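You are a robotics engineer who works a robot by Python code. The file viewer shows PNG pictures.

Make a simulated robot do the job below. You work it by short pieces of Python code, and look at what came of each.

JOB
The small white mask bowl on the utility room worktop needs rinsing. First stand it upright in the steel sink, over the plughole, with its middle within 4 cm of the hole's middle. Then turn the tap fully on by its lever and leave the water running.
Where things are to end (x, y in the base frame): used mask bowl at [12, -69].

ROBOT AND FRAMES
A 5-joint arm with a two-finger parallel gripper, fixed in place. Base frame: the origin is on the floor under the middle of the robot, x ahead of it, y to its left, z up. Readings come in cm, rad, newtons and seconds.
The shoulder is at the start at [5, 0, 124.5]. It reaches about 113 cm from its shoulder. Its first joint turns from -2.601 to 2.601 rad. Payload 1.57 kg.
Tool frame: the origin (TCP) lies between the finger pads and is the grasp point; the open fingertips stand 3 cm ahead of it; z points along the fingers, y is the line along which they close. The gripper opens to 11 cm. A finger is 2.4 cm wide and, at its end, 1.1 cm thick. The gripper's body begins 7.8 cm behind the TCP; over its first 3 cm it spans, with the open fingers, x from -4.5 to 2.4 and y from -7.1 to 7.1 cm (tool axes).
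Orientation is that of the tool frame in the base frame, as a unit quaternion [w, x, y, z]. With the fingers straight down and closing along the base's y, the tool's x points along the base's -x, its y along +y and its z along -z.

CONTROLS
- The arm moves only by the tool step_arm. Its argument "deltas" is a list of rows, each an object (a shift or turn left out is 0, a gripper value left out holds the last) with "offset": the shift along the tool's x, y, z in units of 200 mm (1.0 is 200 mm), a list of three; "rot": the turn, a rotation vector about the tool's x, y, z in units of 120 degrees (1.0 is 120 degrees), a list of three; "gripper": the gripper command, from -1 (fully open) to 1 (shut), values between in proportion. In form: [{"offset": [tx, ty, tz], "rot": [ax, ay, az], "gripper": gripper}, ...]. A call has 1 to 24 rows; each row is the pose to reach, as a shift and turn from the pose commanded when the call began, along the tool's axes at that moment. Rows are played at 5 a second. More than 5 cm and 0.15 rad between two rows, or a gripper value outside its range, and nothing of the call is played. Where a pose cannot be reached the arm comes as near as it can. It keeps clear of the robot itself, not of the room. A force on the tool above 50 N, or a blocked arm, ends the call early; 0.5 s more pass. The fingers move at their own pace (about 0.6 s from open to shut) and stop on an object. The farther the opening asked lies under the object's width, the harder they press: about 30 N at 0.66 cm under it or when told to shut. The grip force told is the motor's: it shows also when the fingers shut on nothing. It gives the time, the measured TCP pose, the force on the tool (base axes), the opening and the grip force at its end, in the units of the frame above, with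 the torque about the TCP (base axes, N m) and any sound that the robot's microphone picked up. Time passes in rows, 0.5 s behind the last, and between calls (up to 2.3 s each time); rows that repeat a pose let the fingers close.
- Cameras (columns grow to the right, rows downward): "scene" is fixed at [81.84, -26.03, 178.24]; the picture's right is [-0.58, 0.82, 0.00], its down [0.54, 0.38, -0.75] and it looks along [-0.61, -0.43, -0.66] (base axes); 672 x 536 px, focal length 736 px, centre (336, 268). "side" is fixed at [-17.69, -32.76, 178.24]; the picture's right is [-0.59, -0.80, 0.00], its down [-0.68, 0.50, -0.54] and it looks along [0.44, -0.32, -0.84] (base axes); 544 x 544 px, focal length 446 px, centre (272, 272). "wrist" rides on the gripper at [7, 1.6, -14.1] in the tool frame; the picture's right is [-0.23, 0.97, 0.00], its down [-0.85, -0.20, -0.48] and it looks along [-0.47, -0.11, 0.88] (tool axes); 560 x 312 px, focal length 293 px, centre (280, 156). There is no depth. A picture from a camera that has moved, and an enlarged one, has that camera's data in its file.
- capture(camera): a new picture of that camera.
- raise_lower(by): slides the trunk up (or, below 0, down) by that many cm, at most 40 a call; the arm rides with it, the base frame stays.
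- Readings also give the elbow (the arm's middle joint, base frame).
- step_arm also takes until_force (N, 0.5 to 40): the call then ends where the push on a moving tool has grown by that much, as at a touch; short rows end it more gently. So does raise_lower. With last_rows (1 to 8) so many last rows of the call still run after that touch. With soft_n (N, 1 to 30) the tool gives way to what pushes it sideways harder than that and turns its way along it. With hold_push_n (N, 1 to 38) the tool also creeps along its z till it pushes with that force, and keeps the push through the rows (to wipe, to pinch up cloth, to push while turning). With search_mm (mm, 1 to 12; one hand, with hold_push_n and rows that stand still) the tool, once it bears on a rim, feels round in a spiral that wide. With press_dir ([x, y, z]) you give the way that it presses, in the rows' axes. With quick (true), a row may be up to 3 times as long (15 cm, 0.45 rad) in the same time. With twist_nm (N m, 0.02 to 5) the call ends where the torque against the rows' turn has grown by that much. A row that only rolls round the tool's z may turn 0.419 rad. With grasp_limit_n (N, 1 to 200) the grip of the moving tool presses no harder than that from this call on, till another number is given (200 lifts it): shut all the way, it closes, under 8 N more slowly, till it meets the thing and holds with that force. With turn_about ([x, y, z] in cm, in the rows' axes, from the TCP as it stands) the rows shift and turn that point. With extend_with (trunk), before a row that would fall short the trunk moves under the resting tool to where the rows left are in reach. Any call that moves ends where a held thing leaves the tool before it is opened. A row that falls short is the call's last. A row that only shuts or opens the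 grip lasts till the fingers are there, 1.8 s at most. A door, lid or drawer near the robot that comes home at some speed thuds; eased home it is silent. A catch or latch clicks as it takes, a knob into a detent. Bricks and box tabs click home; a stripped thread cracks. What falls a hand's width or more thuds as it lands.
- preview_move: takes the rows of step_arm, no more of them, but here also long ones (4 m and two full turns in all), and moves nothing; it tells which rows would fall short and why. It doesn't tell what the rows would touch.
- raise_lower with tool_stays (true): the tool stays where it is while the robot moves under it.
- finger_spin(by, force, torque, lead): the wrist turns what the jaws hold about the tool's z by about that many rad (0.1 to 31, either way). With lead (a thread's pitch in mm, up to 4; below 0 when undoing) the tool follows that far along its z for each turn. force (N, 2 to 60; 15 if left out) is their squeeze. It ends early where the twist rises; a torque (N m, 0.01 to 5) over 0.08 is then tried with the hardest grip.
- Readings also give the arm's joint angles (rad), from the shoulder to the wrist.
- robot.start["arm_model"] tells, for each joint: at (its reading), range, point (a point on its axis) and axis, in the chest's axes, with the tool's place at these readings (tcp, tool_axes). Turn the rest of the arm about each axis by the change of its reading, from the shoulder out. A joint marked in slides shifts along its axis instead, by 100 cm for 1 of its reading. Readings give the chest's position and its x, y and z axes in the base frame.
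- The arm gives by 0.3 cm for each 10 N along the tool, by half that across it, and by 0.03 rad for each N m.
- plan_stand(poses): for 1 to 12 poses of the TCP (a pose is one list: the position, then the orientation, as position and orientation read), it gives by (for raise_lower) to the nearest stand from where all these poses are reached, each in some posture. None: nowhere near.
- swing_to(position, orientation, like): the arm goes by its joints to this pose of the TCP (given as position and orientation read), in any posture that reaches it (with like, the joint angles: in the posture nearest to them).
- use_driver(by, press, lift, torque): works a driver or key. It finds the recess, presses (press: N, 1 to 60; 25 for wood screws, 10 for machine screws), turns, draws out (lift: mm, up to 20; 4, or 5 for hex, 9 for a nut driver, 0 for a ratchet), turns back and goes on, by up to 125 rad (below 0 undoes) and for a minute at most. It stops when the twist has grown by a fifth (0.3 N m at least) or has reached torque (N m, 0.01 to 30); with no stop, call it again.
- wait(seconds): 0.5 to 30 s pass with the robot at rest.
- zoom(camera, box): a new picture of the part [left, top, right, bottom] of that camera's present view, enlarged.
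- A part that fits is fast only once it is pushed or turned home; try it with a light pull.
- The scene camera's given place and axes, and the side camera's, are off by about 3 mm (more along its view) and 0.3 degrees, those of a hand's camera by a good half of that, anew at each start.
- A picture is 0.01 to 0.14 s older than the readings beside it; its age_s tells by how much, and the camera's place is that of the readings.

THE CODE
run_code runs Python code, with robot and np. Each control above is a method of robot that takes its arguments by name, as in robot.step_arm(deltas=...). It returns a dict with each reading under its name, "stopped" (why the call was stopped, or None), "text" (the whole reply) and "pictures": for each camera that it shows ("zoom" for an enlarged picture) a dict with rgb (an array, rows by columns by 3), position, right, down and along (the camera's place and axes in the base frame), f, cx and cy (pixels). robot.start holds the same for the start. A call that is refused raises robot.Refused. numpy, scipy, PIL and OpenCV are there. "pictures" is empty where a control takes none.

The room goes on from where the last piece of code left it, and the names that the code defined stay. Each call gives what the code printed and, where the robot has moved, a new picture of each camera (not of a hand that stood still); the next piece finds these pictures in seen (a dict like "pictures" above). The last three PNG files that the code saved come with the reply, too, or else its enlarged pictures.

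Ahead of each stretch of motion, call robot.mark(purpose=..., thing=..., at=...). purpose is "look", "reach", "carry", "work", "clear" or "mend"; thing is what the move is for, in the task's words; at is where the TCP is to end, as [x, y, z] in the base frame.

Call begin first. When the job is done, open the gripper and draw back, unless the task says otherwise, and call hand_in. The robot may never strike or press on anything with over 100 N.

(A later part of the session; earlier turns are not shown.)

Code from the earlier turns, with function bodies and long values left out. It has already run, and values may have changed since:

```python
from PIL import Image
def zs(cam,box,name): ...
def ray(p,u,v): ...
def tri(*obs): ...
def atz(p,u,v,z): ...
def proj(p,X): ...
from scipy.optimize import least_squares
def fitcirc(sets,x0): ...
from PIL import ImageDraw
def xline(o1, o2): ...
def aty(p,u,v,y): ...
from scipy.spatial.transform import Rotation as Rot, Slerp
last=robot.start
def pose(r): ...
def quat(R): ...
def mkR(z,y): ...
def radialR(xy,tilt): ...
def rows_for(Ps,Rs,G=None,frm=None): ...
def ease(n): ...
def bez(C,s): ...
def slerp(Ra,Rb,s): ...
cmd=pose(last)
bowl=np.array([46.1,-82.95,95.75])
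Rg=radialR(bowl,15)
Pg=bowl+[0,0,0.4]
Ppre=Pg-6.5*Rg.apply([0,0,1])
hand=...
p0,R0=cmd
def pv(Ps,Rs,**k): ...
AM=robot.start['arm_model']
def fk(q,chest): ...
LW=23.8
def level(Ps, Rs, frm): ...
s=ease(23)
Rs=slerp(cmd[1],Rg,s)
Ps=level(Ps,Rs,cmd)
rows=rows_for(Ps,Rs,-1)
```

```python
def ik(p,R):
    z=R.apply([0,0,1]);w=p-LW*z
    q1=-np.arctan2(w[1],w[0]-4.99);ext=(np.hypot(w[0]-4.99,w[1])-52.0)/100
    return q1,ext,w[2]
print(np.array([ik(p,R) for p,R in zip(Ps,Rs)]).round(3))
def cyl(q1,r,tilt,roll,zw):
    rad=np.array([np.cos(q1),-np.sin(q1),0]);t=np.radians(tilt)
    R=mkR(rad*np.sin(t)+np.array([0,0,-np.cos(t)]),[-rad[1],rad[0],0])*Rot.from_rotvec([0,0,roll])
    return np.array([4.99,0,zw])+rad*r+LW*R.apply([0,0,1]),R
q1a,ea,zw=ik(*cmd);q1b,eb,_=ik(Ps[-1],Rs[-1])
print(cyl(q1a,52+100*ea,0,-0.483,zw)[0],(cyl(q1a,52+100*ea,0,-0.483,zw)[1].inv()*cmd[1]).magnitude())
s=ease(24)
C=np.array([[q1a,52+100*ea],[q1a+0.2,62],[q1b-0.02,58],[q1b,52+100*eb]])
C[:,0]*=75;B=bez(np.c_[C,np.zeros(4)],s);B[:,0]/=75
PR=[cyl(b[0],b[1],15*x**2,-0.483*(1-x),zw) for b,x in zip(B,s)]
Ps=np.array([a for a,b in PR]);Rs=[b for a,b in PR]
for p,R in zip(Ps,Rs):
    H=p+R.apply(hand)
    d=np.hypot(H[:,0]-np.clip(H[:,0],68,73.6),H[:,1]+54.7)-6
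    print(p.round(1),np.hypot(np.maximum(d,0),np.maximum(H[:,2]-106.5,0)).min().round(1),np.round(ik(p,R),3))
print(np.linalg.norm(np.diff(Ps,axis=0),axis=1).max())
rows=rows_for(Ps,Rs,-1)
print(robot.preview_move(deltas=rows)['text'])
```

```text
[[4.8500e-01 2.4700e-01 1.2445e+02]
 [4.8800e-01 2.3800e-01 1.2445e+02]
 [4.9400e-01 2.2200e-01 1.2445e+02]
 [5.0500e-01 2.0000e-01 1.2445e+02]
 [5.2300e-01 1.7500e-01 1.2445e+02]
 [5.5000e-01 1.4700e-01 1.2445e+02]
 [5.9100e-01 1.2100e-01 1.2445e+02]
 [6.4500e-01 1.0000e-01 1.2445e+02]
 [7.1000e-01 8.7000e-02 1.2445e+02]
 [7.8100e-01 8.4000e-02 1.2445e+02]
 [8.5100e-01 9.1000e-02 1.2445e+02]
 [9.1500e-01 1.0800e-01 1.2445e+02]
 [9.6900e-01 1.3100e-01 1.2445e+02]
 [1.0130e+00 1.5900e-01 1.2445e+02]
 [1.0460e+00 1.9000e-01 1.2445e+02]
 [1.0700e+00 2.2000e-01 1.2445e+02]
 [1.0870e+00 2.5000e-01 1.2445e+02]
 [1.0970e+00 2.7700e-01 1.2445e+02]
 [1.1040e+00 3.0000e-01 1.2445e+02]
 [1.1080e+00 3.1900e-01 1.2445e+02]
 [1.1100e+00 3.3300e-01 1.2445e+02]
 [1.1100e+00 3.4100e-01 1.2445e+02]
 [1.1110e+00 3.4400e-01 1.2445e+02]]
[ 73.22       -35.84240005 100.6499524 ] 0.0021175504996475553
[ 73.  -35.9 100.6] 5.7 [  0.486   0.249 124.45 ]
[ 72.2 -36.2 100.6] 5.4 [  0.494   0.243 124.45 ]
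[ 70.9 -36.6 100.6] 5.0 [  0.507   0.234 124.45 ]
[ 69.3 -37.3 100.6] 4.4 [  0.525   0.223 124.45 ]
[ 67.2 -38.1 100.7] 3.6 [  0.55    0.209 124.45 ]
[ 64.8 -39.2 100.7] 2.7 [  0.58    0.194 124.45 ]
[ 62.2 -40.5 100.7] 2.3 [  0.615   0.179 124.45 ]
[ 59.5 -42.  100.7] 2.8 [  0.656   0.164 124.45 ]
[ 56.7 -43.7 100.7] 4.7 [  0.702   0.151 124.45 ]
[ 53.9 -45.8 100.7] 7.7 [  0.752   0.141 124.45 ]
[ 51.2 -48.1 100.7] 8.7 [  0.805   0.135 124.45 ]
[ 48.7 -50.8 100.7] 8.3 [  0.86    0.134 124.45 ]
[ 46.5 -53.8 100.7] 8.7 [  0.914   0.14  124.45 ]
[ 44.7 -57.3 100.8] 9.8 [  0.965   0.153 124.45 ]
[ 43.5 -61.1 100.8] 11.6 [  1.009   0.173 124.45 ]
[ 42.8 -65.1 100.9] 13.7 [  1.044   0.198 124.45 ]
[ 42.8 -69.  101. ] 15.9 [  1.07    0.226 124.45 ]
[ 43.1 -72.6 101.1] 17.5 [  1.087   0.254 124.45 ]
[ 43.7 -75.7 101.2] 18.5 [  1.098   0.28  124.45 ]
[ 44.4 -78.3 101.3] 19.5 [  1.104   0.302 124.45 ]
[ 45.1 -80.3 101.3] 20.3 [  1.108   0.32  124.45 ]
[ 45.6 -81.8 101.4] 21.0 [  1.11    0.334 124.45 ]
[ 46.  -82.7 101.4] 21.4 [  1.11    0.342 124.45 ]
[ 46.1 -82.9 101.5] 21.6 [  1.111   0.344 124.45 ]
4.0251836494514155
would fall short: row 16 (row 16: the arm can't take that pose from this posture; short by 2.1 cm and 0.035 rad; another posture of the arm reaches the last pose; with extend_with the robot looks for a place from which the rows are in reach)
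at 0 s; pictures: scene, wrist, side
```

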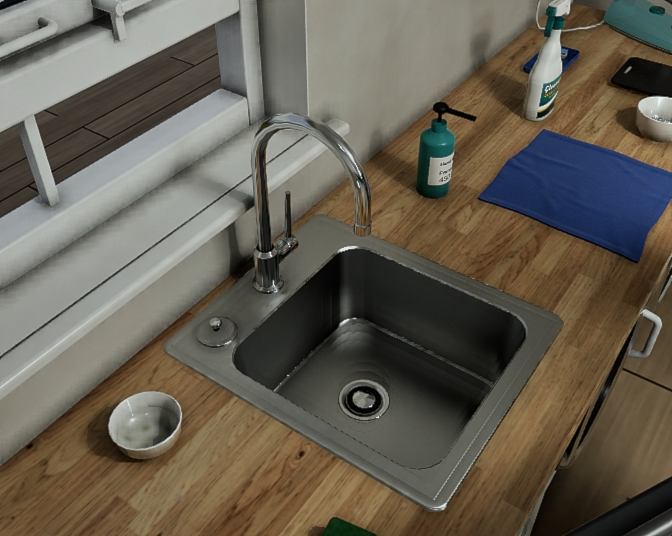

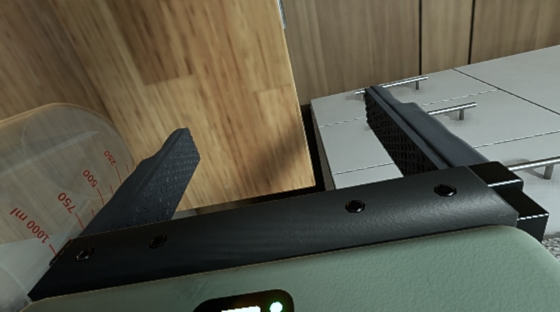

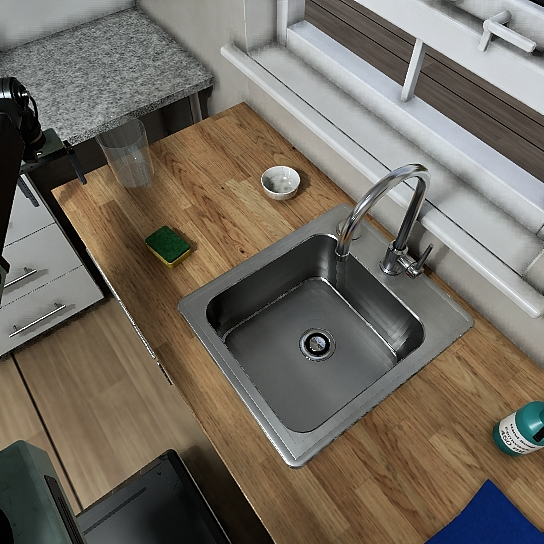

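```python
def pr(rows,**k): return robot.preview_move(deltas=rows,**k)['text'][:150]
print('only16',pr([rows[15]]))
print('to16',pr(rows[:16]))
print('to17',pr(rows[:17]))
print('skip first',pr(rows[1:]))
print('skip 16',pr(rows[:15]+rows[16:]))
print('last',pr(rows[-1:]))
print('half',pr(rows[1::2]))
s=ease(23)
PsA=bez([cmd[0],[50,-30,101],[37,-58,101],[46.1,-82.95,101]],s);RsA=slerp(cmd[1],Rg,s);PsA=level(PsA,RsA,cmd)
rowsA=rows_for(PsA,RsA,-1)
print('A skip first',pr(rowsA[1:]))
print('A only 16',pr(rowsA[15:16]))
```

```text
only16 every row is in reach
to16 would fall short: row 16 (row 16: the arm can't take that pose from this posture; short by 2.1 cm and 0.035 rad; another posture of the arm reaches th
to17 would fall short: row 16 (row 16: the arm can't take that pose from this posture; short by 2.1 cm and 0.035 rad; another posture of the arm reaches th
skip first would fall short: row 16 (row 16: the arm can't take that pose from this posture; short by 2.1 cm and 0.035 rad; another posture of the arm reaches th
skip 16 would fall short: row 16 (row 16: the arm can't take that pose from this posture; short by 6.0 cm and 0.105 rad; another posture of the arm reaches th
last every row is in reach
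half would fall short: row 10 (row 10: the arm can't take that pose from this posture; short by 4.0 cm and 0.052 rad; another posture of the arm reaches th
A skip first would fall short: row 16 (row 16: the arm can't take that pose from this posture; short by 1.3 cm and 0.017 rad; another posture of the arm reaches th
A only 16 every row is in reach
at 0 s; pictures: scene, wrist, side
```

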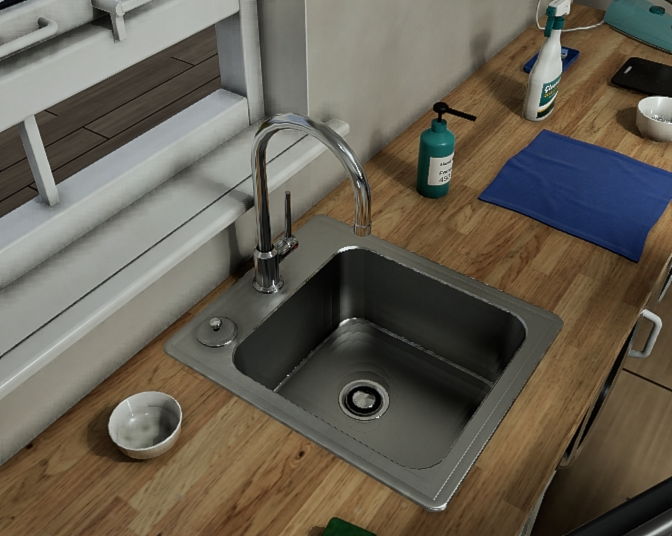

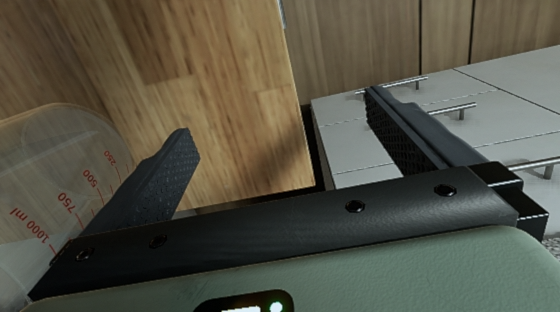

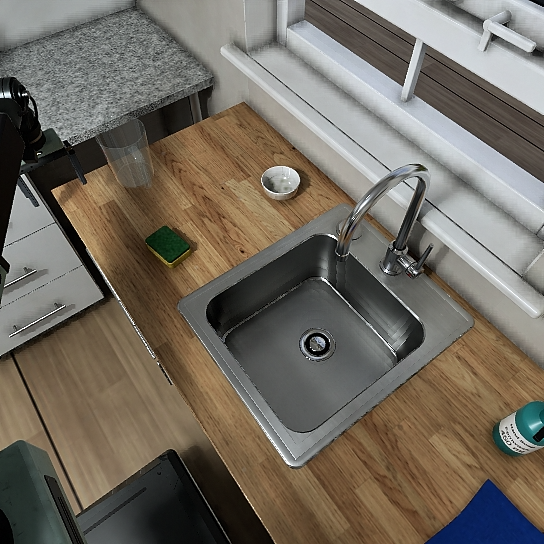

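```python
Rex=Rot.from_quat([0,1,0,0])
def build(frm,n=23,lw=23.8,dz=0):
    global LW
    LW=lw
    s=ease(n)
    P=bez([frm[0],[50,-30,101],[37,-58,101],[46.1,-82.95,101]],s);R=slerp(frm[1],Rg,s);P=level(P,R,frm);P[:,2]+=dz*s
    LW=23.8
    return rows_for(P,R,-1,frm),P,R
for nm,frm in (('exact',(cmd[0],Rex)),('meas',cmd),('model',(cmd[0],Rot.from_matrix(np.array(AM['tool_axes']).T)))):
    for dz in (-0.1,0,0.1):
        print(nm,dz,pr(build(frm,dz=dz)[0])[:130])
```

```text
exact -0.1 would fall short: row 16 (row 16: the arm can't take that pose from this posture; short by 2.1 cm and 0.035 rad; another posture o
exact 0 would fall short: row 14, 16, 17, 18, 19 (row 14: the arm can't take that pose from this posture; short by 1.1 cm and 0.017 rad; a
exact 0.1 would fall short: row 14, 15, 16, 17, 18, 19, 21 (row 14: the arm can't take that pose from this posture; short by 2.2 cm and 0.03
meas -0.1 every row is in reach
meas 0 would fall short: row 16 (row 16: the arm can't take that pose from this posture; short by 2.1 cm and 0.035 rad; another posture o
meas 0.1 would fall short: row 14, 16, 17, 18, 19 (row 14: the arm can't take that pose from this posture; short by 1.1 cm and 0.017 rad; a
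model -0.1 would fall short: row 16 (row 16: the arm can't take that pose from this posture; short by 2.1 cm and 0.035 rad; another posture o
model 0 would fall short: row 14, 16, 17, 18, 19 (row 14: the arm can't take that pose from this posture; short by 1.1 cm and 0.017 rad; a
model 0.1 would fall short: row 14, 15, 16, 17, 18, 19, 21 (row 14: the arm can't take that pose from this posture; short by 3.2 cm and 0.05
at 0 s; pictures: scene, wrist, side
```

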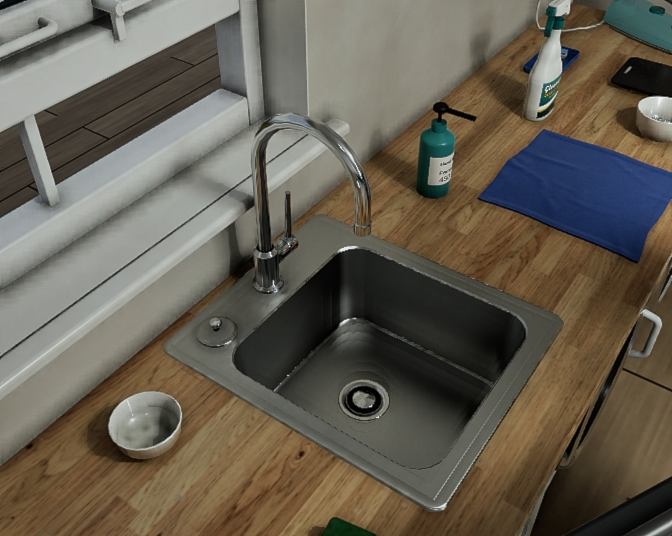

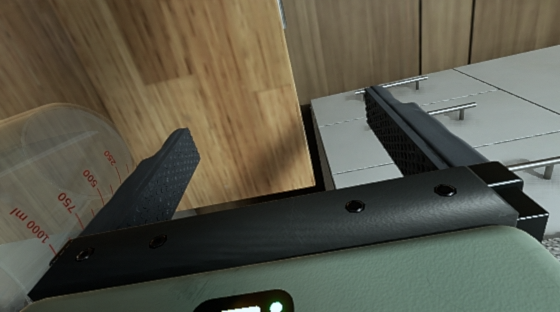

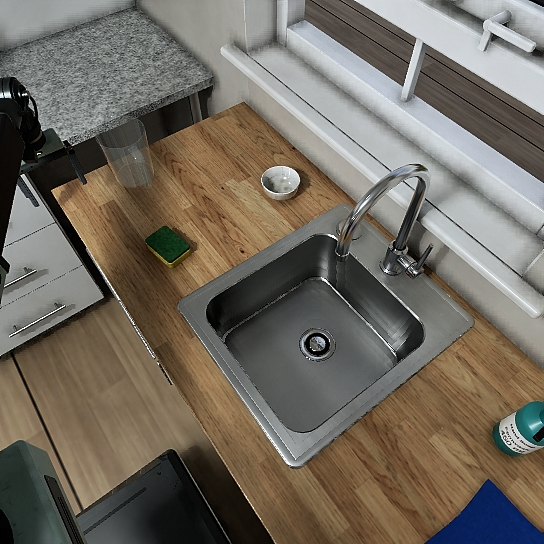

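```python
ok=lambda rows,**k: robot.preview_move(deltas=rows,**k)['text'].startswith('every row')
for dz in np.arange(-0.8,0.05,0.1): print(round(dz,2),ok(build(cmd,dz=dz)[0]))
for d in ([0,0],[-15,0],[0,15],[-15,-15],[-30,-30]):
    print(d,[round(dz,2) for dz in np.arange(-0.7,0.71,0.1) if ok(rows_for([cmd[0]+[*d,dz]],[cmd[1]]))])
```

```text
-0.8 False
-0.7 False
-0.6 False
-0.5 False
-0.4 False
-0.3 False
-0.2 True
-0.1 True
-0.0 False
[0, 0] [np.float64(-0.3), np.float64(-0.2), np.float64(-0.1), np.float64(-0.0), np.float64(0.1), np.float64(0.2)]
[-15, 0] [np.float64(-0.2), np.float64(-0.1), np.float64(-0.0), np.float64(0.1), np.float64(0.2)]
[0, 15] [np.float64(-0.2), np.float64(-0.1), np.float64(-0.0), np.float64(0.1), np.float64(0.2)]
[-15, -15] [np.float64(-0.0), np.float64(0.1), np.float64(0.2), np.float64(0.3)]
[-30, -30] [np.float64(-0.0), np.float64(0.1), np.float64(0.2), np.float64(0.3)]
at 0 s; pictures: scene, wrist, side
```

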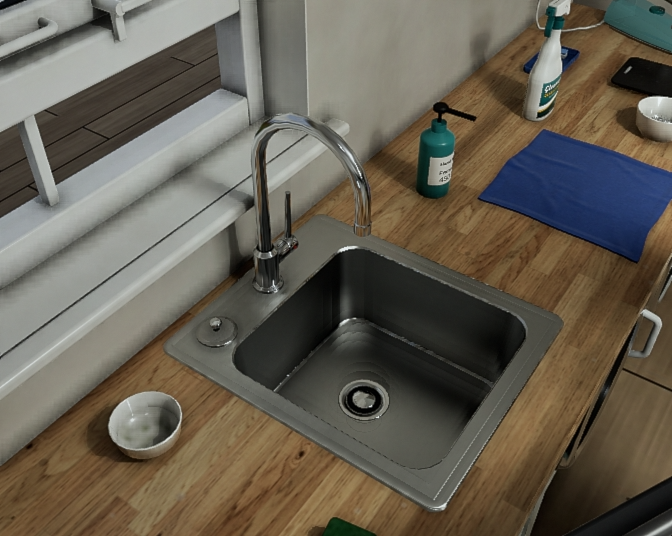

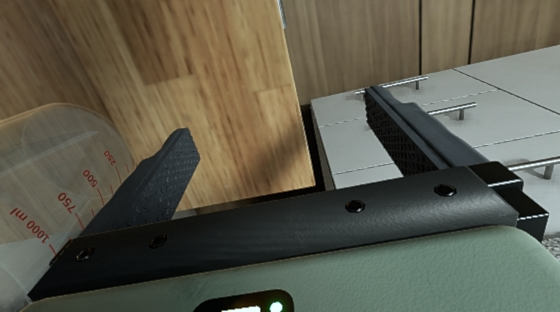

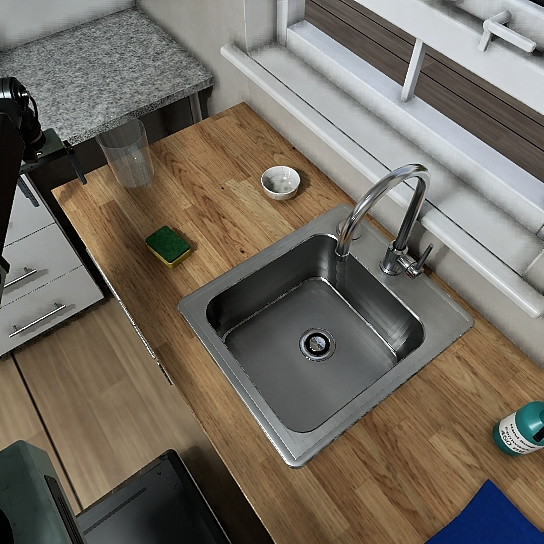

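```python
cmd=(cmd[0],Rex)
rows,P,R=build(cmd)
for i in (5,10,13,15,18,22):
    print(i,[float(round(dz,2)) for dz in np.arange(-0.7,0.71,0.1) if ok(rows_for([P[i]+[0,0,dz]],[R[i]]))])
for t in (15,30,45):
    p,Rr=cyl(q1a,70,t,-0.483,cmd[0][2]+LW)
    print('tilt',t,[float(round(dz,2)) for dz in np.arange(-1.2,1.21,0.1) if ok(rows_for([p+[0,0,dz]],[Rr]))])
```

```text
5 [-0.2, -0.1, -0.0, 0.1, 0.2]
10 [-0.0, 0.1, 0.2, 0.3]
13 [-0.1, -0.0, 0.1, 0.2]
15 [-0.1, -0.0, 0.1, 0.2]
18 [-0.2, -0.1, -0.0, 0.1, 0.2]
22 [-0.2, -0.1, -0.0]
tilt 15 [-0.3, -0.2, -0.1, 0.0]
tilt 30 []
tilt 45 []
at 0 s; pictures: scene, wrist, side
```

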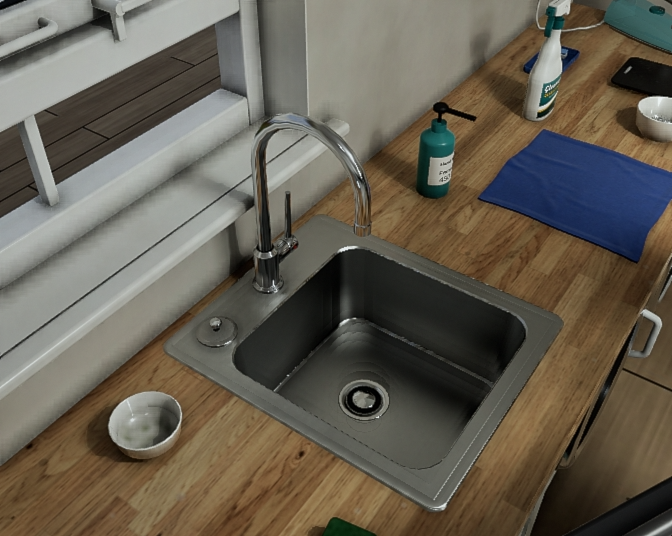

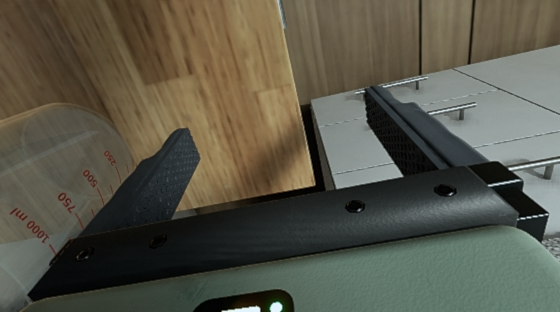

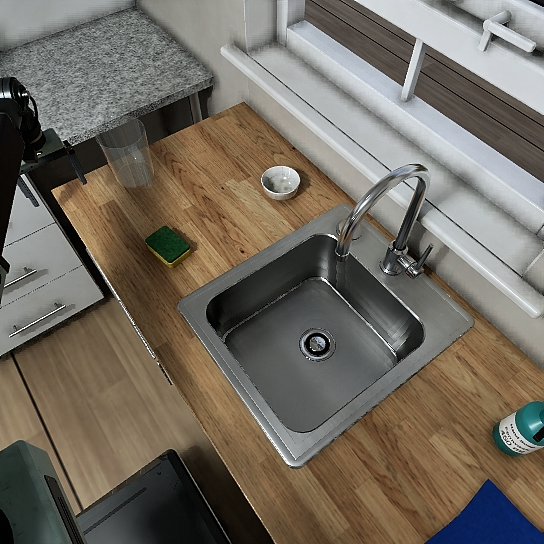

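```python
cmd=pose(robot.start)
rows,P,R=build(cmd,dz=-0.13)
assert ok(rows)
robot.mark(purpose='reach',thing='used mask bowl',at=[46.1,-82.95,96.1])
last=robot.step_arm(deltas=rows);print(last['text'])
cmd=(P[-1],R[-1]);print(cmd[0],quat(cmd[1]))
```

```text
clock: 3.5
position: [43.17, -64.01, 101.03]
orientation: [0.082, 0.384, 0.918, -0.048]
force: [-0.1, 0.5, -0.6]
moment: [-0.04, 0.02, -0.01]
finger_gap: 10.98
grip_force: 0.0
joint angles: [1.04, 0.0, 0.0, 0.182, 0.023, -1.381, -0.251]
elbow: [35.33, -51.71, 124.63]
out of reach, approached as far as the arm can: row 15 (row 15: the arm can't take that pose from this posture; short by 1.0 cm and 0.017 rad)
joints allow a turn about the tool's z of: [3.142, -2.618]
trunk travel left (down, up): [-74.0, 23.0]
chest position: [-0.03, 0.05, 124.58]
chest axes: [[1.0, 0.0, 0.0], [0.0, 1.0, -0.0002], [0.0, 0.0002, 1.0]]
[ 46.1        -82.95       101.33091773] [np.float64(0.11090771470184152), np.float64(0.5227603970632261), np.float64(0.8424277300794606), np.float64(-0.06882271191315247)]
at 4 s; pictures: scene, wrist, side
```

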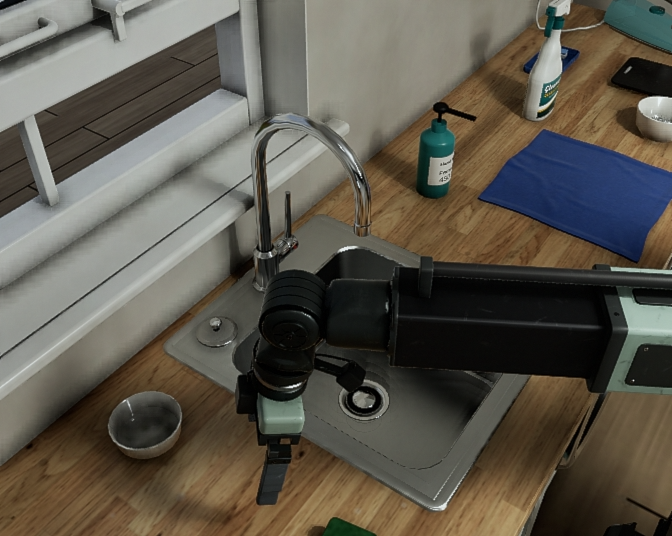

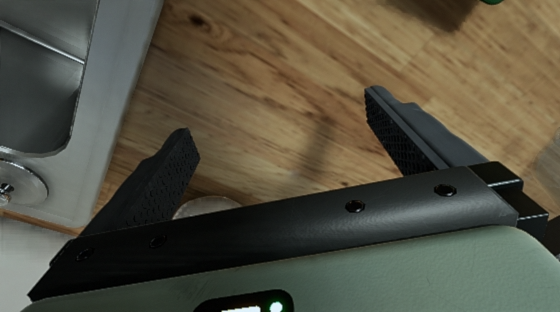

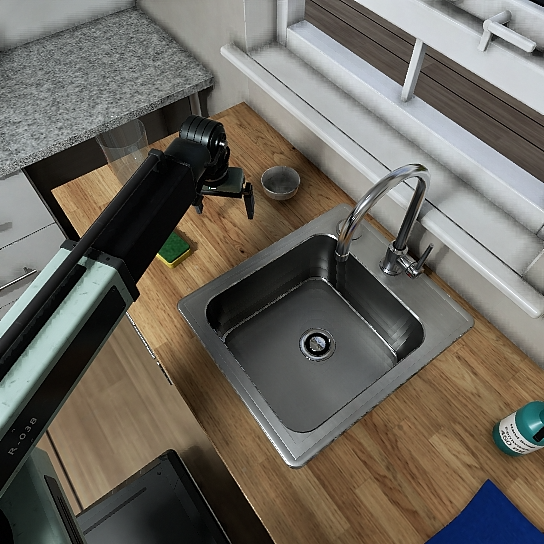

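```python
cmd=pose(last)
pf,Rf=fk(last['joint angles'],last['chest position']);print(pf,cmd[0],(Rf.inv()*cmd[1]).as_rotvec())
for d in ([0,0],[1,-1],[3,-5],[-8,0],[8,0],[0,-8],[0,8],[3,-16]):
    print(d,[float(round(dz,2)) for dz in np.arange(-0.5,0.51,0.05) if ok(rows_for([cmd[0]+[*d,dz]],[cmd[1]]))])
def build2(dz,n=9):
    s=ease(n)
    P=bez([cmd[0],[43.2,-72,101],[46.1,-82.95,101]],s);R=slerp(cmd[1],Rg,s);P=level(P,R,cmd);P[:,2]+=dz*s
    return rows_for(P,R,-1),P,R
print([float(round(dz,2)) for dz in np.arange(-0.7,0.71,0.05) if ok(build2(dz)[0])])
ya=zs('scene',[220,220,672,536],'a.png')
yb=zs('side',[0,100,280,380],'b.png')
```

```text
[ 43.23250865 -64.09150376 101.22920663] [ 43.17 -64.01 101.03] [0.00087552 0.00094321 0.00115916]
[0, 0] [-0.35, -0.3, -0.25, -0.2, -0.15, -0.1, -0.05, -0.0, 0.05, 0.1, 0.15, 0.2]
[1, -1] [-0.3, -0.25, -0.2, -0.15, -0.1, -0.05, -0.0, 0.05, 0.1, 0.15]
[3, -5] [-0.4, -0.35, -0.3, -0.25, -0.2, -0.15, -0.1, -0.05, -0.0, 0.05, 0.1]
[-8, 0] [-0.4, -0.35, -0.3, -0.25, -0.2, -0.15, -0.1, -0.05, -0.0, 0.05]
[8, 0] [-0.35, -0.3, -0.25, -0.2, -0.15, -0.1, -0.05, -0.0, 0.05, 0.1]
[0, -8] [-0.4, -0.35, -0.3, -0.25, -0.2, -0.15, -0.1, -0.05, -0.0, 0.05]
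[0, 8] [-0.35, -0.3, -0.25, -0.2, -0.15, -0.1, -0.05, -0.0, 0.05, 0.1]
[3, -16] [-0.35, -0.3, -0.25, -0.2, -0.15, -0.1, -0.05, -0.0, 0.05, 0.1]
[-0.3, -0.25, -0.2, -0.15, -0.1, -0.05, 0.0, 0.05, 0.1, 0.15]
a.png (536, 672, 3) {'position': array([ 81.84, -26.03, 178.24]), 'right': array([-0.5756,  0.8177,  0.    ]), 'down': array([ 0.5406,  0.3806, -0.7503]), 'along': array([-0.6135, -0.4319, -0.6611]), 'f': 1094.7, 'cx': 172.5, 'cy': 137.6, 'age_s': 0.028}
b.png (544, 544, 3) {'position': array([-17.69, -32.76, 178.24]), 'right': array([-0.595 , -0.8037,  0.    ]), 'down': array([-0.6755,  0.5001, -0.5418]), 'along': array([ 0.4355, -0.3224, -0.8405]), 'f': 867.0, 'cx': 528.5, 'cy': 334.2, 'age_s': 0.041}
at 4 s; pictures: scene, wrist, side, a.png, b.png
```

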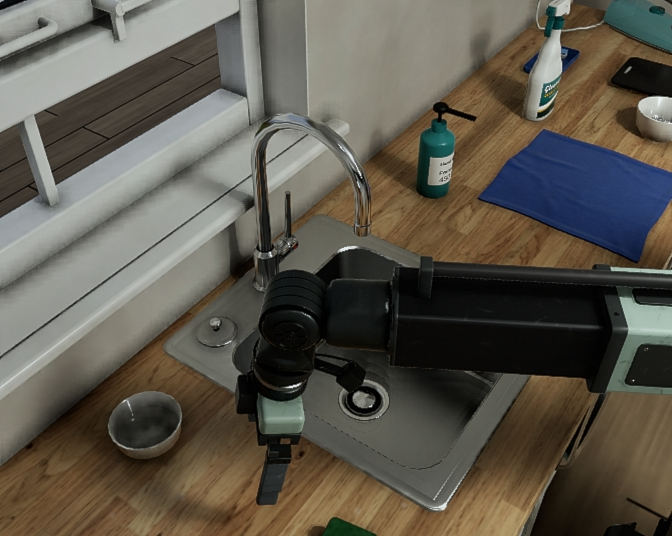

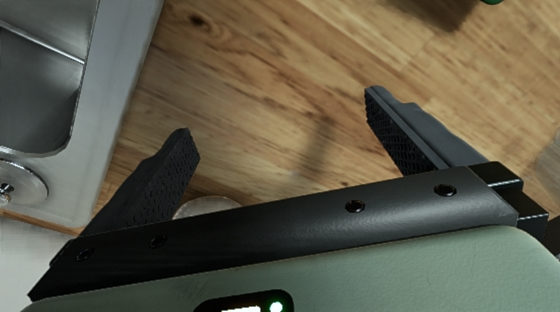

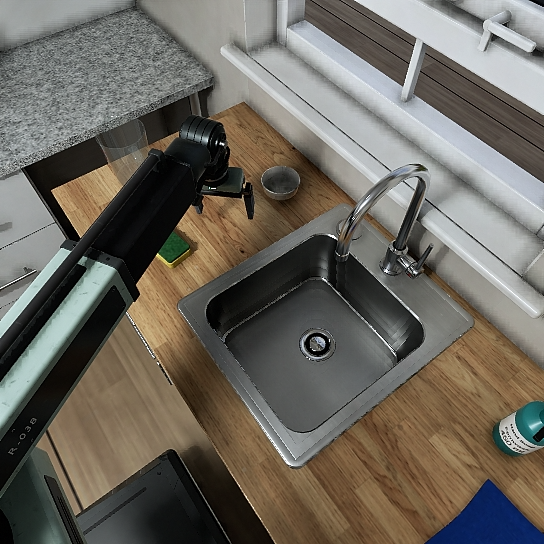

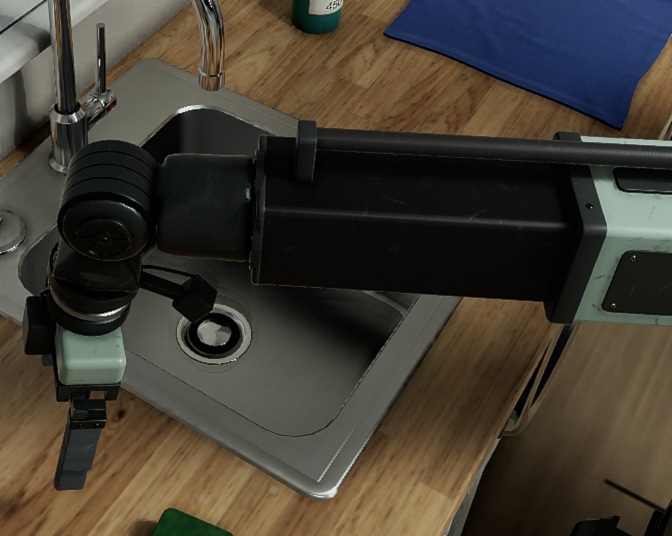

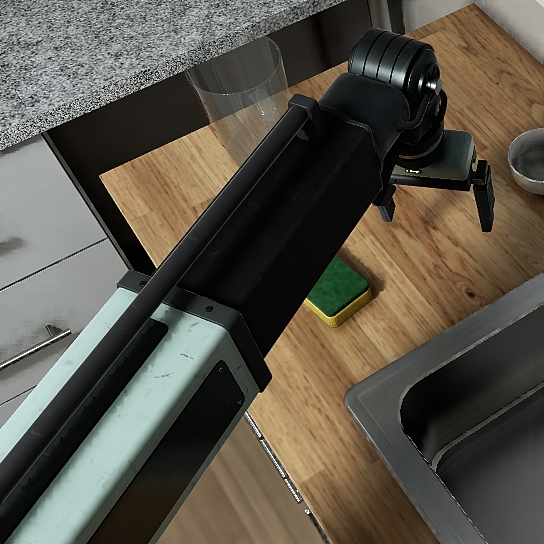

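```python
q1=last['joint angles'][0];rad=np.array([np.cos(q1),-np.sin(q1),0]);tan=np.array([-rad[1],rad[0],0]);O=np.array([4.99,0,124.6])
loc=lambda X:np.array([(X-O)@rad,(X-O)@tan,X[2]-O[2]]).round(1)
def att(p,u,v,t):
    o,d=ray(p,u,v);return o+d*(t-(o-O)@tan)/(d@tan)
a=tri((ya,598,217),(yb,132,270));print(loc(a[0]),a[1])
b=tri((ya,570,133),(yb,242,312));print(loc(b[0]),b[1])
print('collar bottom',loc(att(ya,560,322,5)),loc(att(yb,270,385,-5)))
print('inner bottom',loc(att(ya,255,284,4)),'wrist front/top',loc(att(ya,58,215,3)),loc(att(ya,105,190,3)),'cable clamp',loc(tri((ya,306,135),(yb,303,100))[0]))
print('camera',loc(att(ya,197,322,-1)),loc(att(ya,217,292,-1)),'tcp',loc(cmd[0]))
rows,P,R=build2(-0.1)
robot.mark(purpose='reach',thing='used mask bowl',at=[46.1,-82.95,96.1])
last=robot.step_arm(deltas=rows);print(last['text'])
```

```text
[39.3  3.6  5.4] [0.2, 0.2]
[39.4 -5.   4.8] [0.35, 0.35]
collar bottom [39.7  5.  -3.2] [39.2 -5.  -4.5]
inner bottom [59.8  4.  -2.5] wrist front/top [73.1  3.   2. ] [69.9  3.   4.5] cable clamp [57.1 -0.1  7.4]
camera [ 63.9  -1.  -13.1] [62.5 -1.  -9.4] tcp [ 74.5   0.5 -23.6]
clock: 5.6
position: [46.33, -83.32, 101.43]
orientation: [0.109, 0.522, 0.843, -0.069]
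force: [0.3, -0.6, 0.7]
moment: [-0.03, 0.02, -0.01]
finger_gap: 10.98
grip_force: 0.1
joint angles: [1.11, 0.0, 0.0, 0.349, -0.002, -1.312, 0.0]
elbow: [39.14, -68.88, 124.68]
joints allow a turn about the tool's z of: [2.967, -2.967]
trunk travel left (down, up): [-74.0, 23.0]
chest position: [-0.02, 0.01, 124.55]
chest axes: [[1.0, 0.0, 0.0], [0.0, 1.0, 0.0001], [0.0, -0.0001, 1.0]]
at 6 s; pictures: scene, wrist, side
```

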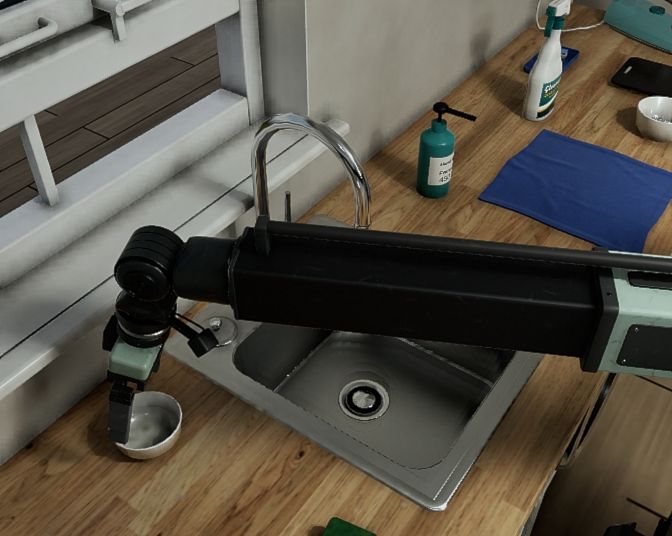

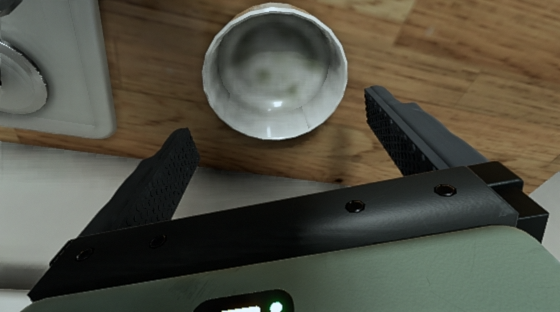

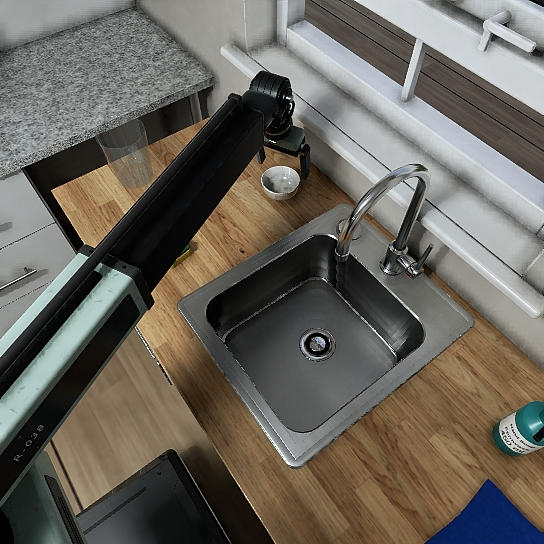

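```python
w1=zs('wrist',[160,0,400,170],'a.png')
cmd=pose(last)
im=Image.fromarray(w1['rgb']).resize((1120,624),Image.LANCZOS);dr=ImageDraw.Draw(im)
for a in np.linspace(0,2*np.pi,36):
    u,v=2*proj(w1,bowl+4.98*np.array([np.cos(a),np.sin(a),0]));dr.ellipse([u-2,v-2,u+2,v+2],fill='red')
for y in(-5.5,5.5):
    for x in (-1.2,0,1.2):
        for z in (3,0):
            u,v=2*proj(w1,cmd[0]+cmd[1].apply([x,y,z]));dr.ellipse([u-2,v-2,u+2,v+2],fill='lime')
im.save('a.png')
w2=zs('side',[235,115,335,215],'b.png')
w3=zs('scene',[80,350,220,470],'c.png')
```

```text
a.png (312, 560, 3) {'position': array([ 43.23, -73.33, 113.29]), 'right': array([0.97  , 0.2365, 0.0561]), 'down': array([ 0.136 , -0.7193,  0.6814]), 'along': array([ 0.2015, -0.6532, -0.7298]), 'f': 538.3, 'cx': 280.0, 'cy': 286.3, 'age_s': 0.04}
b.png (544, 544, 3) {'position': array([-17.69, -32.76, 178.24]), 'right': array([-0.595 , -0.8037,  0.    ]), 'down': array([-0.6755,  0.5001, -0.5418]), 'along': array([ 0.4355, -0.3224, -0.8405]), 'f': 2427.5, 'cx': 201.3, 'cy': 854.1, 'age_s': 0.042}
c.png (536, 672, 3) {'position': array([ 81.84, -26.03, 178.24]), 'right': array([-0.5756,  0.8177,  0.    ]), 'down': array([ 0.5406,  0.3806, -0.7503]), 'along': array([-0.6135, -0.4319, -0.6611]), 'f': 3288.9, 'cx': 1166.8, 'cy': -366.3, 'age_s': 0.029}
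at 6 s; pictures: a.png, b.png, c.png
```

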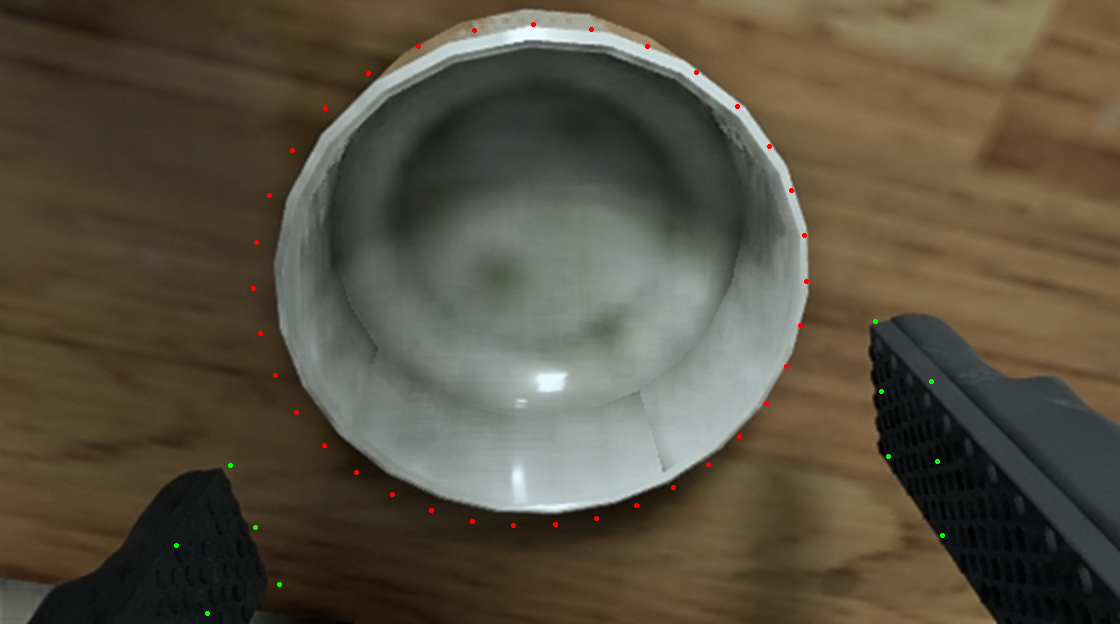

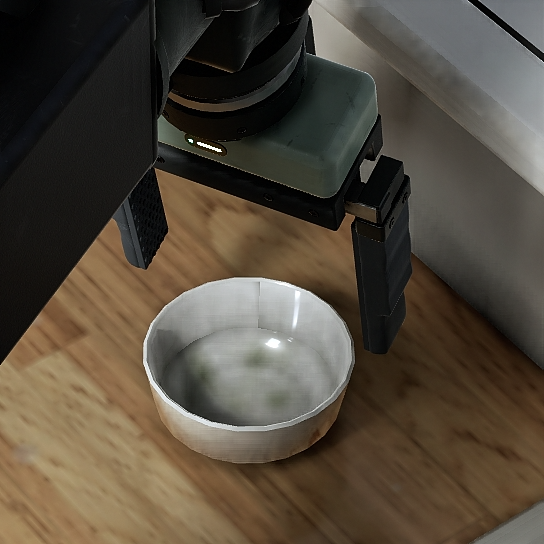

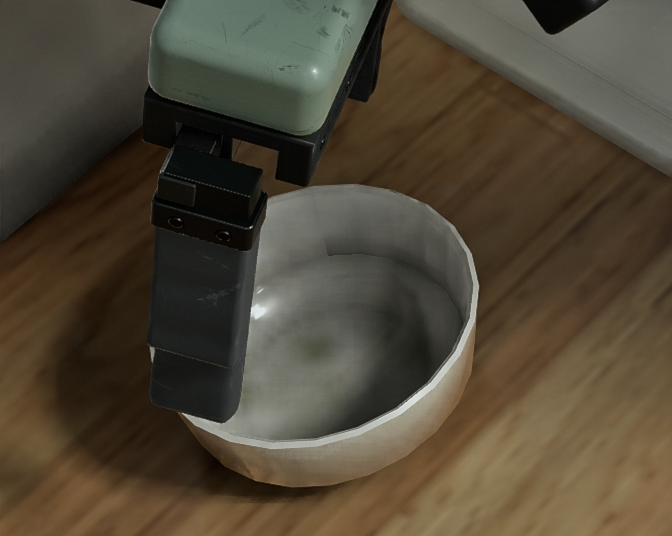

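```python
rimw=np.array([(274,268),(285,200),(322,135),(378,80),(448,42),(525,25),(605,31),(677,59),(737,104),(782,161),(806,226),(809,291),(792,355),(762,410),(718,456),(665,488),(606,507),(545,513),(484,509),(425,491),(372,461),(328,420),(296,372),(279,328)])/2
for z in (94.8,95.2,95.6,96):
    Q=np.array([atz(w1,u,v,z) for u,v in rimw])
    o=least_squares(lambda x:np.hypot(Q[:,0]-x[0],Q[:,1]-x[1])-x[2],[*Q.mean(0)[:2],5]);c=np.array([*o.x[:2],cmd[0][2]])
    print(z,o.x.round(2),np.abs(o.fun).max().round(2),'tool',cmd[1].inv().apply(c-cmd[0]).round(2))
T=lambda v:cmd[0]+cmd[1].apply(v)
print('side: tip(-y, +x, inner)',proj(w2,T([1.2,-5.5,3])),'outer',proj(w2,T([1.2,-6.6,3])),' +y inner',proj(w2,T([1.2,5.5,3])),proj(w2,T([-1.2,5.5,3])))
print('scene: +y outer',proj(w3,T([1.2,6.6,3])),proj(w3,T([-1.2,6.6,3])))
```

```text
94.8 [ 46.44 -83.28   5.08] 0.08 tool [-0.01  0.12  0.  ]
95.2 [ 46.37 -83.06   4.97] 0.08 tool [ 0.21  0.15 -0.05]
95.6 [ 46.3  -82.85   4.86] 0.08 tool [ 0.42  0.19 -0.11]
96 [ 46.23 -82.63   4.75] 0.07 tool [ 0.64  0.22 -0.17]
side: tip(-y, +x, inner) [361.93117702 350.68199287] outer [384.03102695 358.70120366]  +y inner [146.83266726 272.63077097] [169.70724465 231.34500494]
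scene: +y outer [226.65187193 447.88270068] [145.27610857 425.01532327]
at 6 s; pictures: none, as the robot has not moved
```

```python
robot.mark(purpose='reach',thing='used mask bowl',at=[46.3,-83.3,95.9])
last=robot.raise_lower(by=-5.5,until_force=6);print(last['text'])
if last['stopped'] is None and last['position'][2]<96.3:
    last=robot.step_arm(deltas=[{'gripper':1}],grasp_limit_n=16);print(last['text'])
```

```text
clock: 9.6
position: [46.28, -83.37, 96.04]
orientation: [0.109, 0.523, 0.843, -0.068]
force: [0.1, 0.1, 0.2]
moment: [-0.02, -0.02, -0.01]
finger_gap: 10.98
grip_force: 0.1
joint angles: [1.11, 0.0, 0.0, 0.349, -0.002, -1.312, -0.002]
elbow: [39.05, -68.78, 118.88]
trunk travel left (down, up): [-68.5, 28.5]
chest position: [0.04, 0.03, 118.94]
chest axes: [[1.0, 0.0, 0.0], [0.0, 1.0, 0.0001], [0.0, -0.0001, 1.0]]
clock: 10.7
position: [46.28, -83.36, 96.06]
orientation: [0.109, 0.523, 0.843, -0.068]
force: [1.3, 0.0, 0.5]
mean force: [-0.21, -0.08, -0.03]
moment: [-0.01, -0.01, -0.05]
finger_gap: 9.89
grip_force: 13.9
joint angles: [1.11, 0.0, 0.0, 0.349, -0.002, -1.312, -0.002]
elbow: [39.05, -68.78, 118.88]
joints allow a turn about the tool's z of: [2.967, -2.967]
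trunk travel left (down, up): [-68.5, 28.5]
chest position: [0.04, 0.04, 118.95]
chest axes: [[1.0, 0.0, 0.0], [0.0, 1.0, 0.0], [0.0, 0.0, 1.0]]
at 11 s; pictures: scene, wrist, side
```

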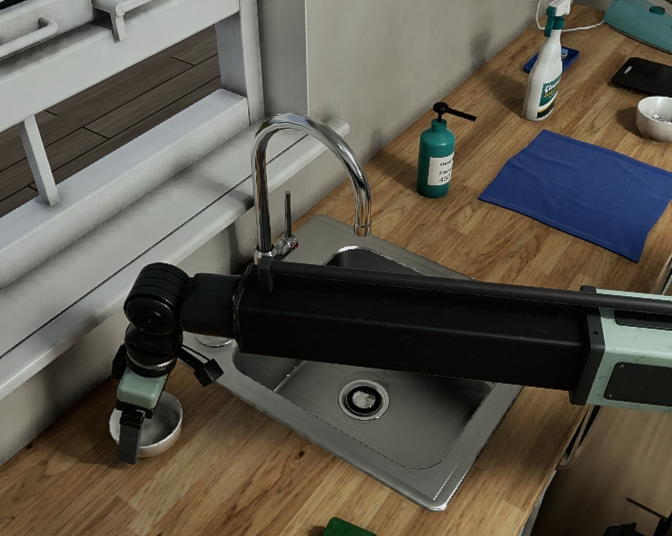

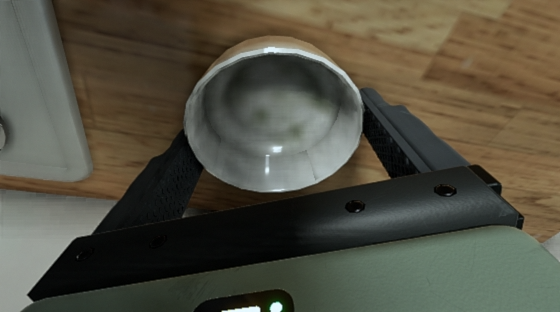

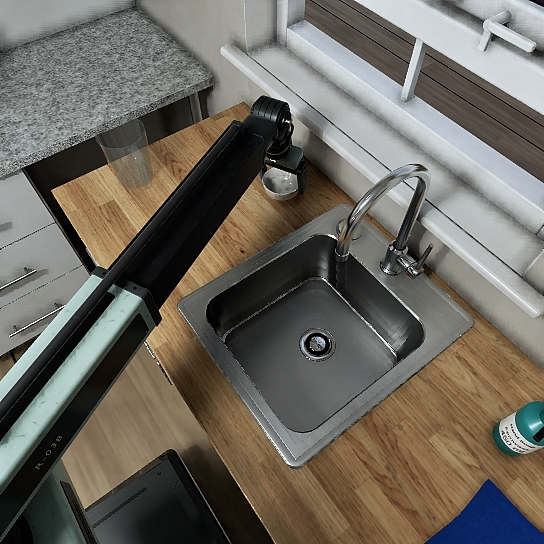

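```python
robot.mark(purpose='carry',thing='used mask bowl',at=[12,-69.3,79.5])
last=robot.raise_lower(by=4);print(last['text'])
cmd=pose(last)
tilt=np.degrees(np.arccos(-cmd[1].apply([0,0,1])[2]));print(tilt)
def yawR(R,p0,p):
    a=np.arctan2(p[1],p[0]-4.99)-np.arctan2(p0[1],p0[0]-4.99);return Rot.from_rotvec([0,0,a])*R
def scan(f,lo=-0.6,hi=0.6):
    g=[float(round(dz,2)) for dz in np.arange(lo,hi+0.01,0.05) if ok(f(dz))];return g
g0=scan(lambda dz:rows_for([cmd[0]+[-1,1.5,dz]],[cmd[1]]));print(g0)
d0=np.mean(g0)
def build3(dz,n=18):
    s=ease(n)
    P=bez([cmd[0],[34,-62,cmd[0][2]],[11.4,-63.7,cmd[0][2]]],s);R=[yawR(cmd[1],cmd[0],p) for p in P];P[:,2]+=d0+(dz-d0)*s
    return rows_for(P,R),P,R
g=scan(lambda dz:build3(dz)[0]);print(g)
print(build3(0)[1].round(1))
```

```text
clock: 11.6
position: [46.26, -83.32, 100.02]
orientation: [0.108, 0.523, 0.843, -0.069]
force: [-0.1, -0.6, -1.1]
moment: [-0.04, 0.0, 0.02]
finger_gap: 9.89
grip_force: 14.7
joint angles: [1.11, 0.0, 0.0, 0.349, -0.002, -1.312, 0.0]
elbow: [39.25, -69.1, 123.25]
trunk travel left (down, up): [-72.5, 24.5]
chest position: [-0.04, -0.02, 123.03]
chest axes: [[1.0, 0.0, -0.0001], [0.0, 1.0, 0.0001], [0.0001, -0.0001, 1.0]]
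14.72210118688323
[-0.25, -0.2, -0.15, -0.1, -0.05, 0.0, 0.05, 0.1, 0.15, 0.2]
[-0.1, -0.05, 0.0, 0.05, 0.1, 0.15]
[[ 46.1 -83.  100. ]
 [ 45.6 -82.2 100. ]
 [ 44.8 -80.9 100. ]
 [ 43.6 -79.1 100. ]
 [ 42.  -77.  100. ]
 [ 40.1 -74.7 100. ]
 [ 37.7 -72.3 100. ]
 [ 34.9 -70.1 100. ]
 [ 31.9 -68.  100. ]
 [ 28.6 -66.3 100. ]
 [ 25.2 -65.1 100. ]
 [ 22.  -64.3 100. ]
 [ 19.  -63.8 100. ]
 [ 16.4 -63.6 100. ]
 [ 14.2 -63.6 100. ]
 [ 12.7 -63.6 100. ]
 [ 11.7 -63.7 100. ]
 [ 11.4 -63.7 100. ]]
at 12 s; pictures: scene, wrist, side
```

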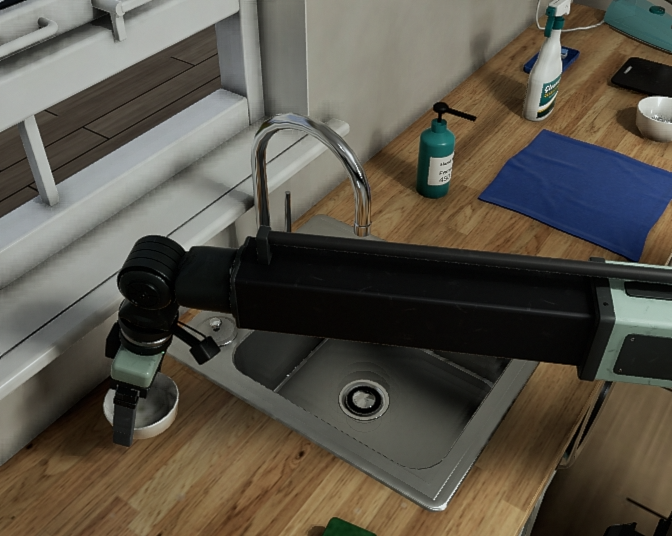

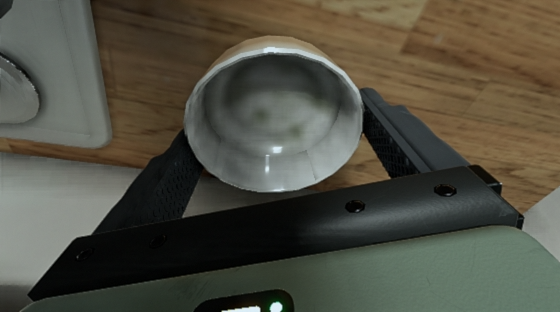

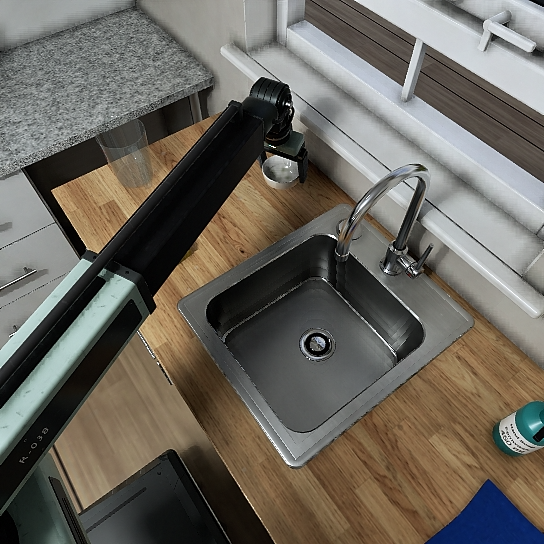

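```python
rows,P,R=build3(0.03)
last=robot.step_arm(deltas=rows);print(last['text'])
w1=zs('scene',[230,100,560,400],'a.png')
```

```text
clock: 13.8
position: [33.05, -68.68, 100.0]
orientation: [0.107, 0.552, 0.824, -0.073]
force: [-0.1, 0.2, -1.4]
moment: [-0.01, 0.01, 0.0]
finger_gap: 9.89
grip_force: 14.1
joint angles: [1.182, 0.0, 0.0, 0.161, -0.002, -1.311, -0.002]
elbow: [26.85, -53.79, 122.86]
out of reach, approached as far as the arm can: row 9 (row 9: the arm can't take that pose from this posture; short by 1.3 cm and 0.017 rad)
joints allow a turn about the tool's z of: [2.967, -2.967]
trunk travel left (down, up): [-72.5, 24.5]
chest position: [0.06, 0.01, 122.97]
chest axes: [[1.0, 0.0, -0.0001], [0.0, 1.0, 0.0002], [0.0001, -0.0002, 1.0]]
a.png (536, 672, 3) {'position': array([ 81.84, -26.03, 178.24]), 'right': array([-0.5756,  0.8177,  0.    ]), 'down': array([ 0.5406,  0.3806, -0.7503]), 'along': array([-0.6135, -0.4319, -0.6611]), 'f': 1315.6, 'cx': 230.6, 'cy': 300.2, 'age_s': 0.047}
at 14 s; pictures: scene, wrist, side, a.png
```

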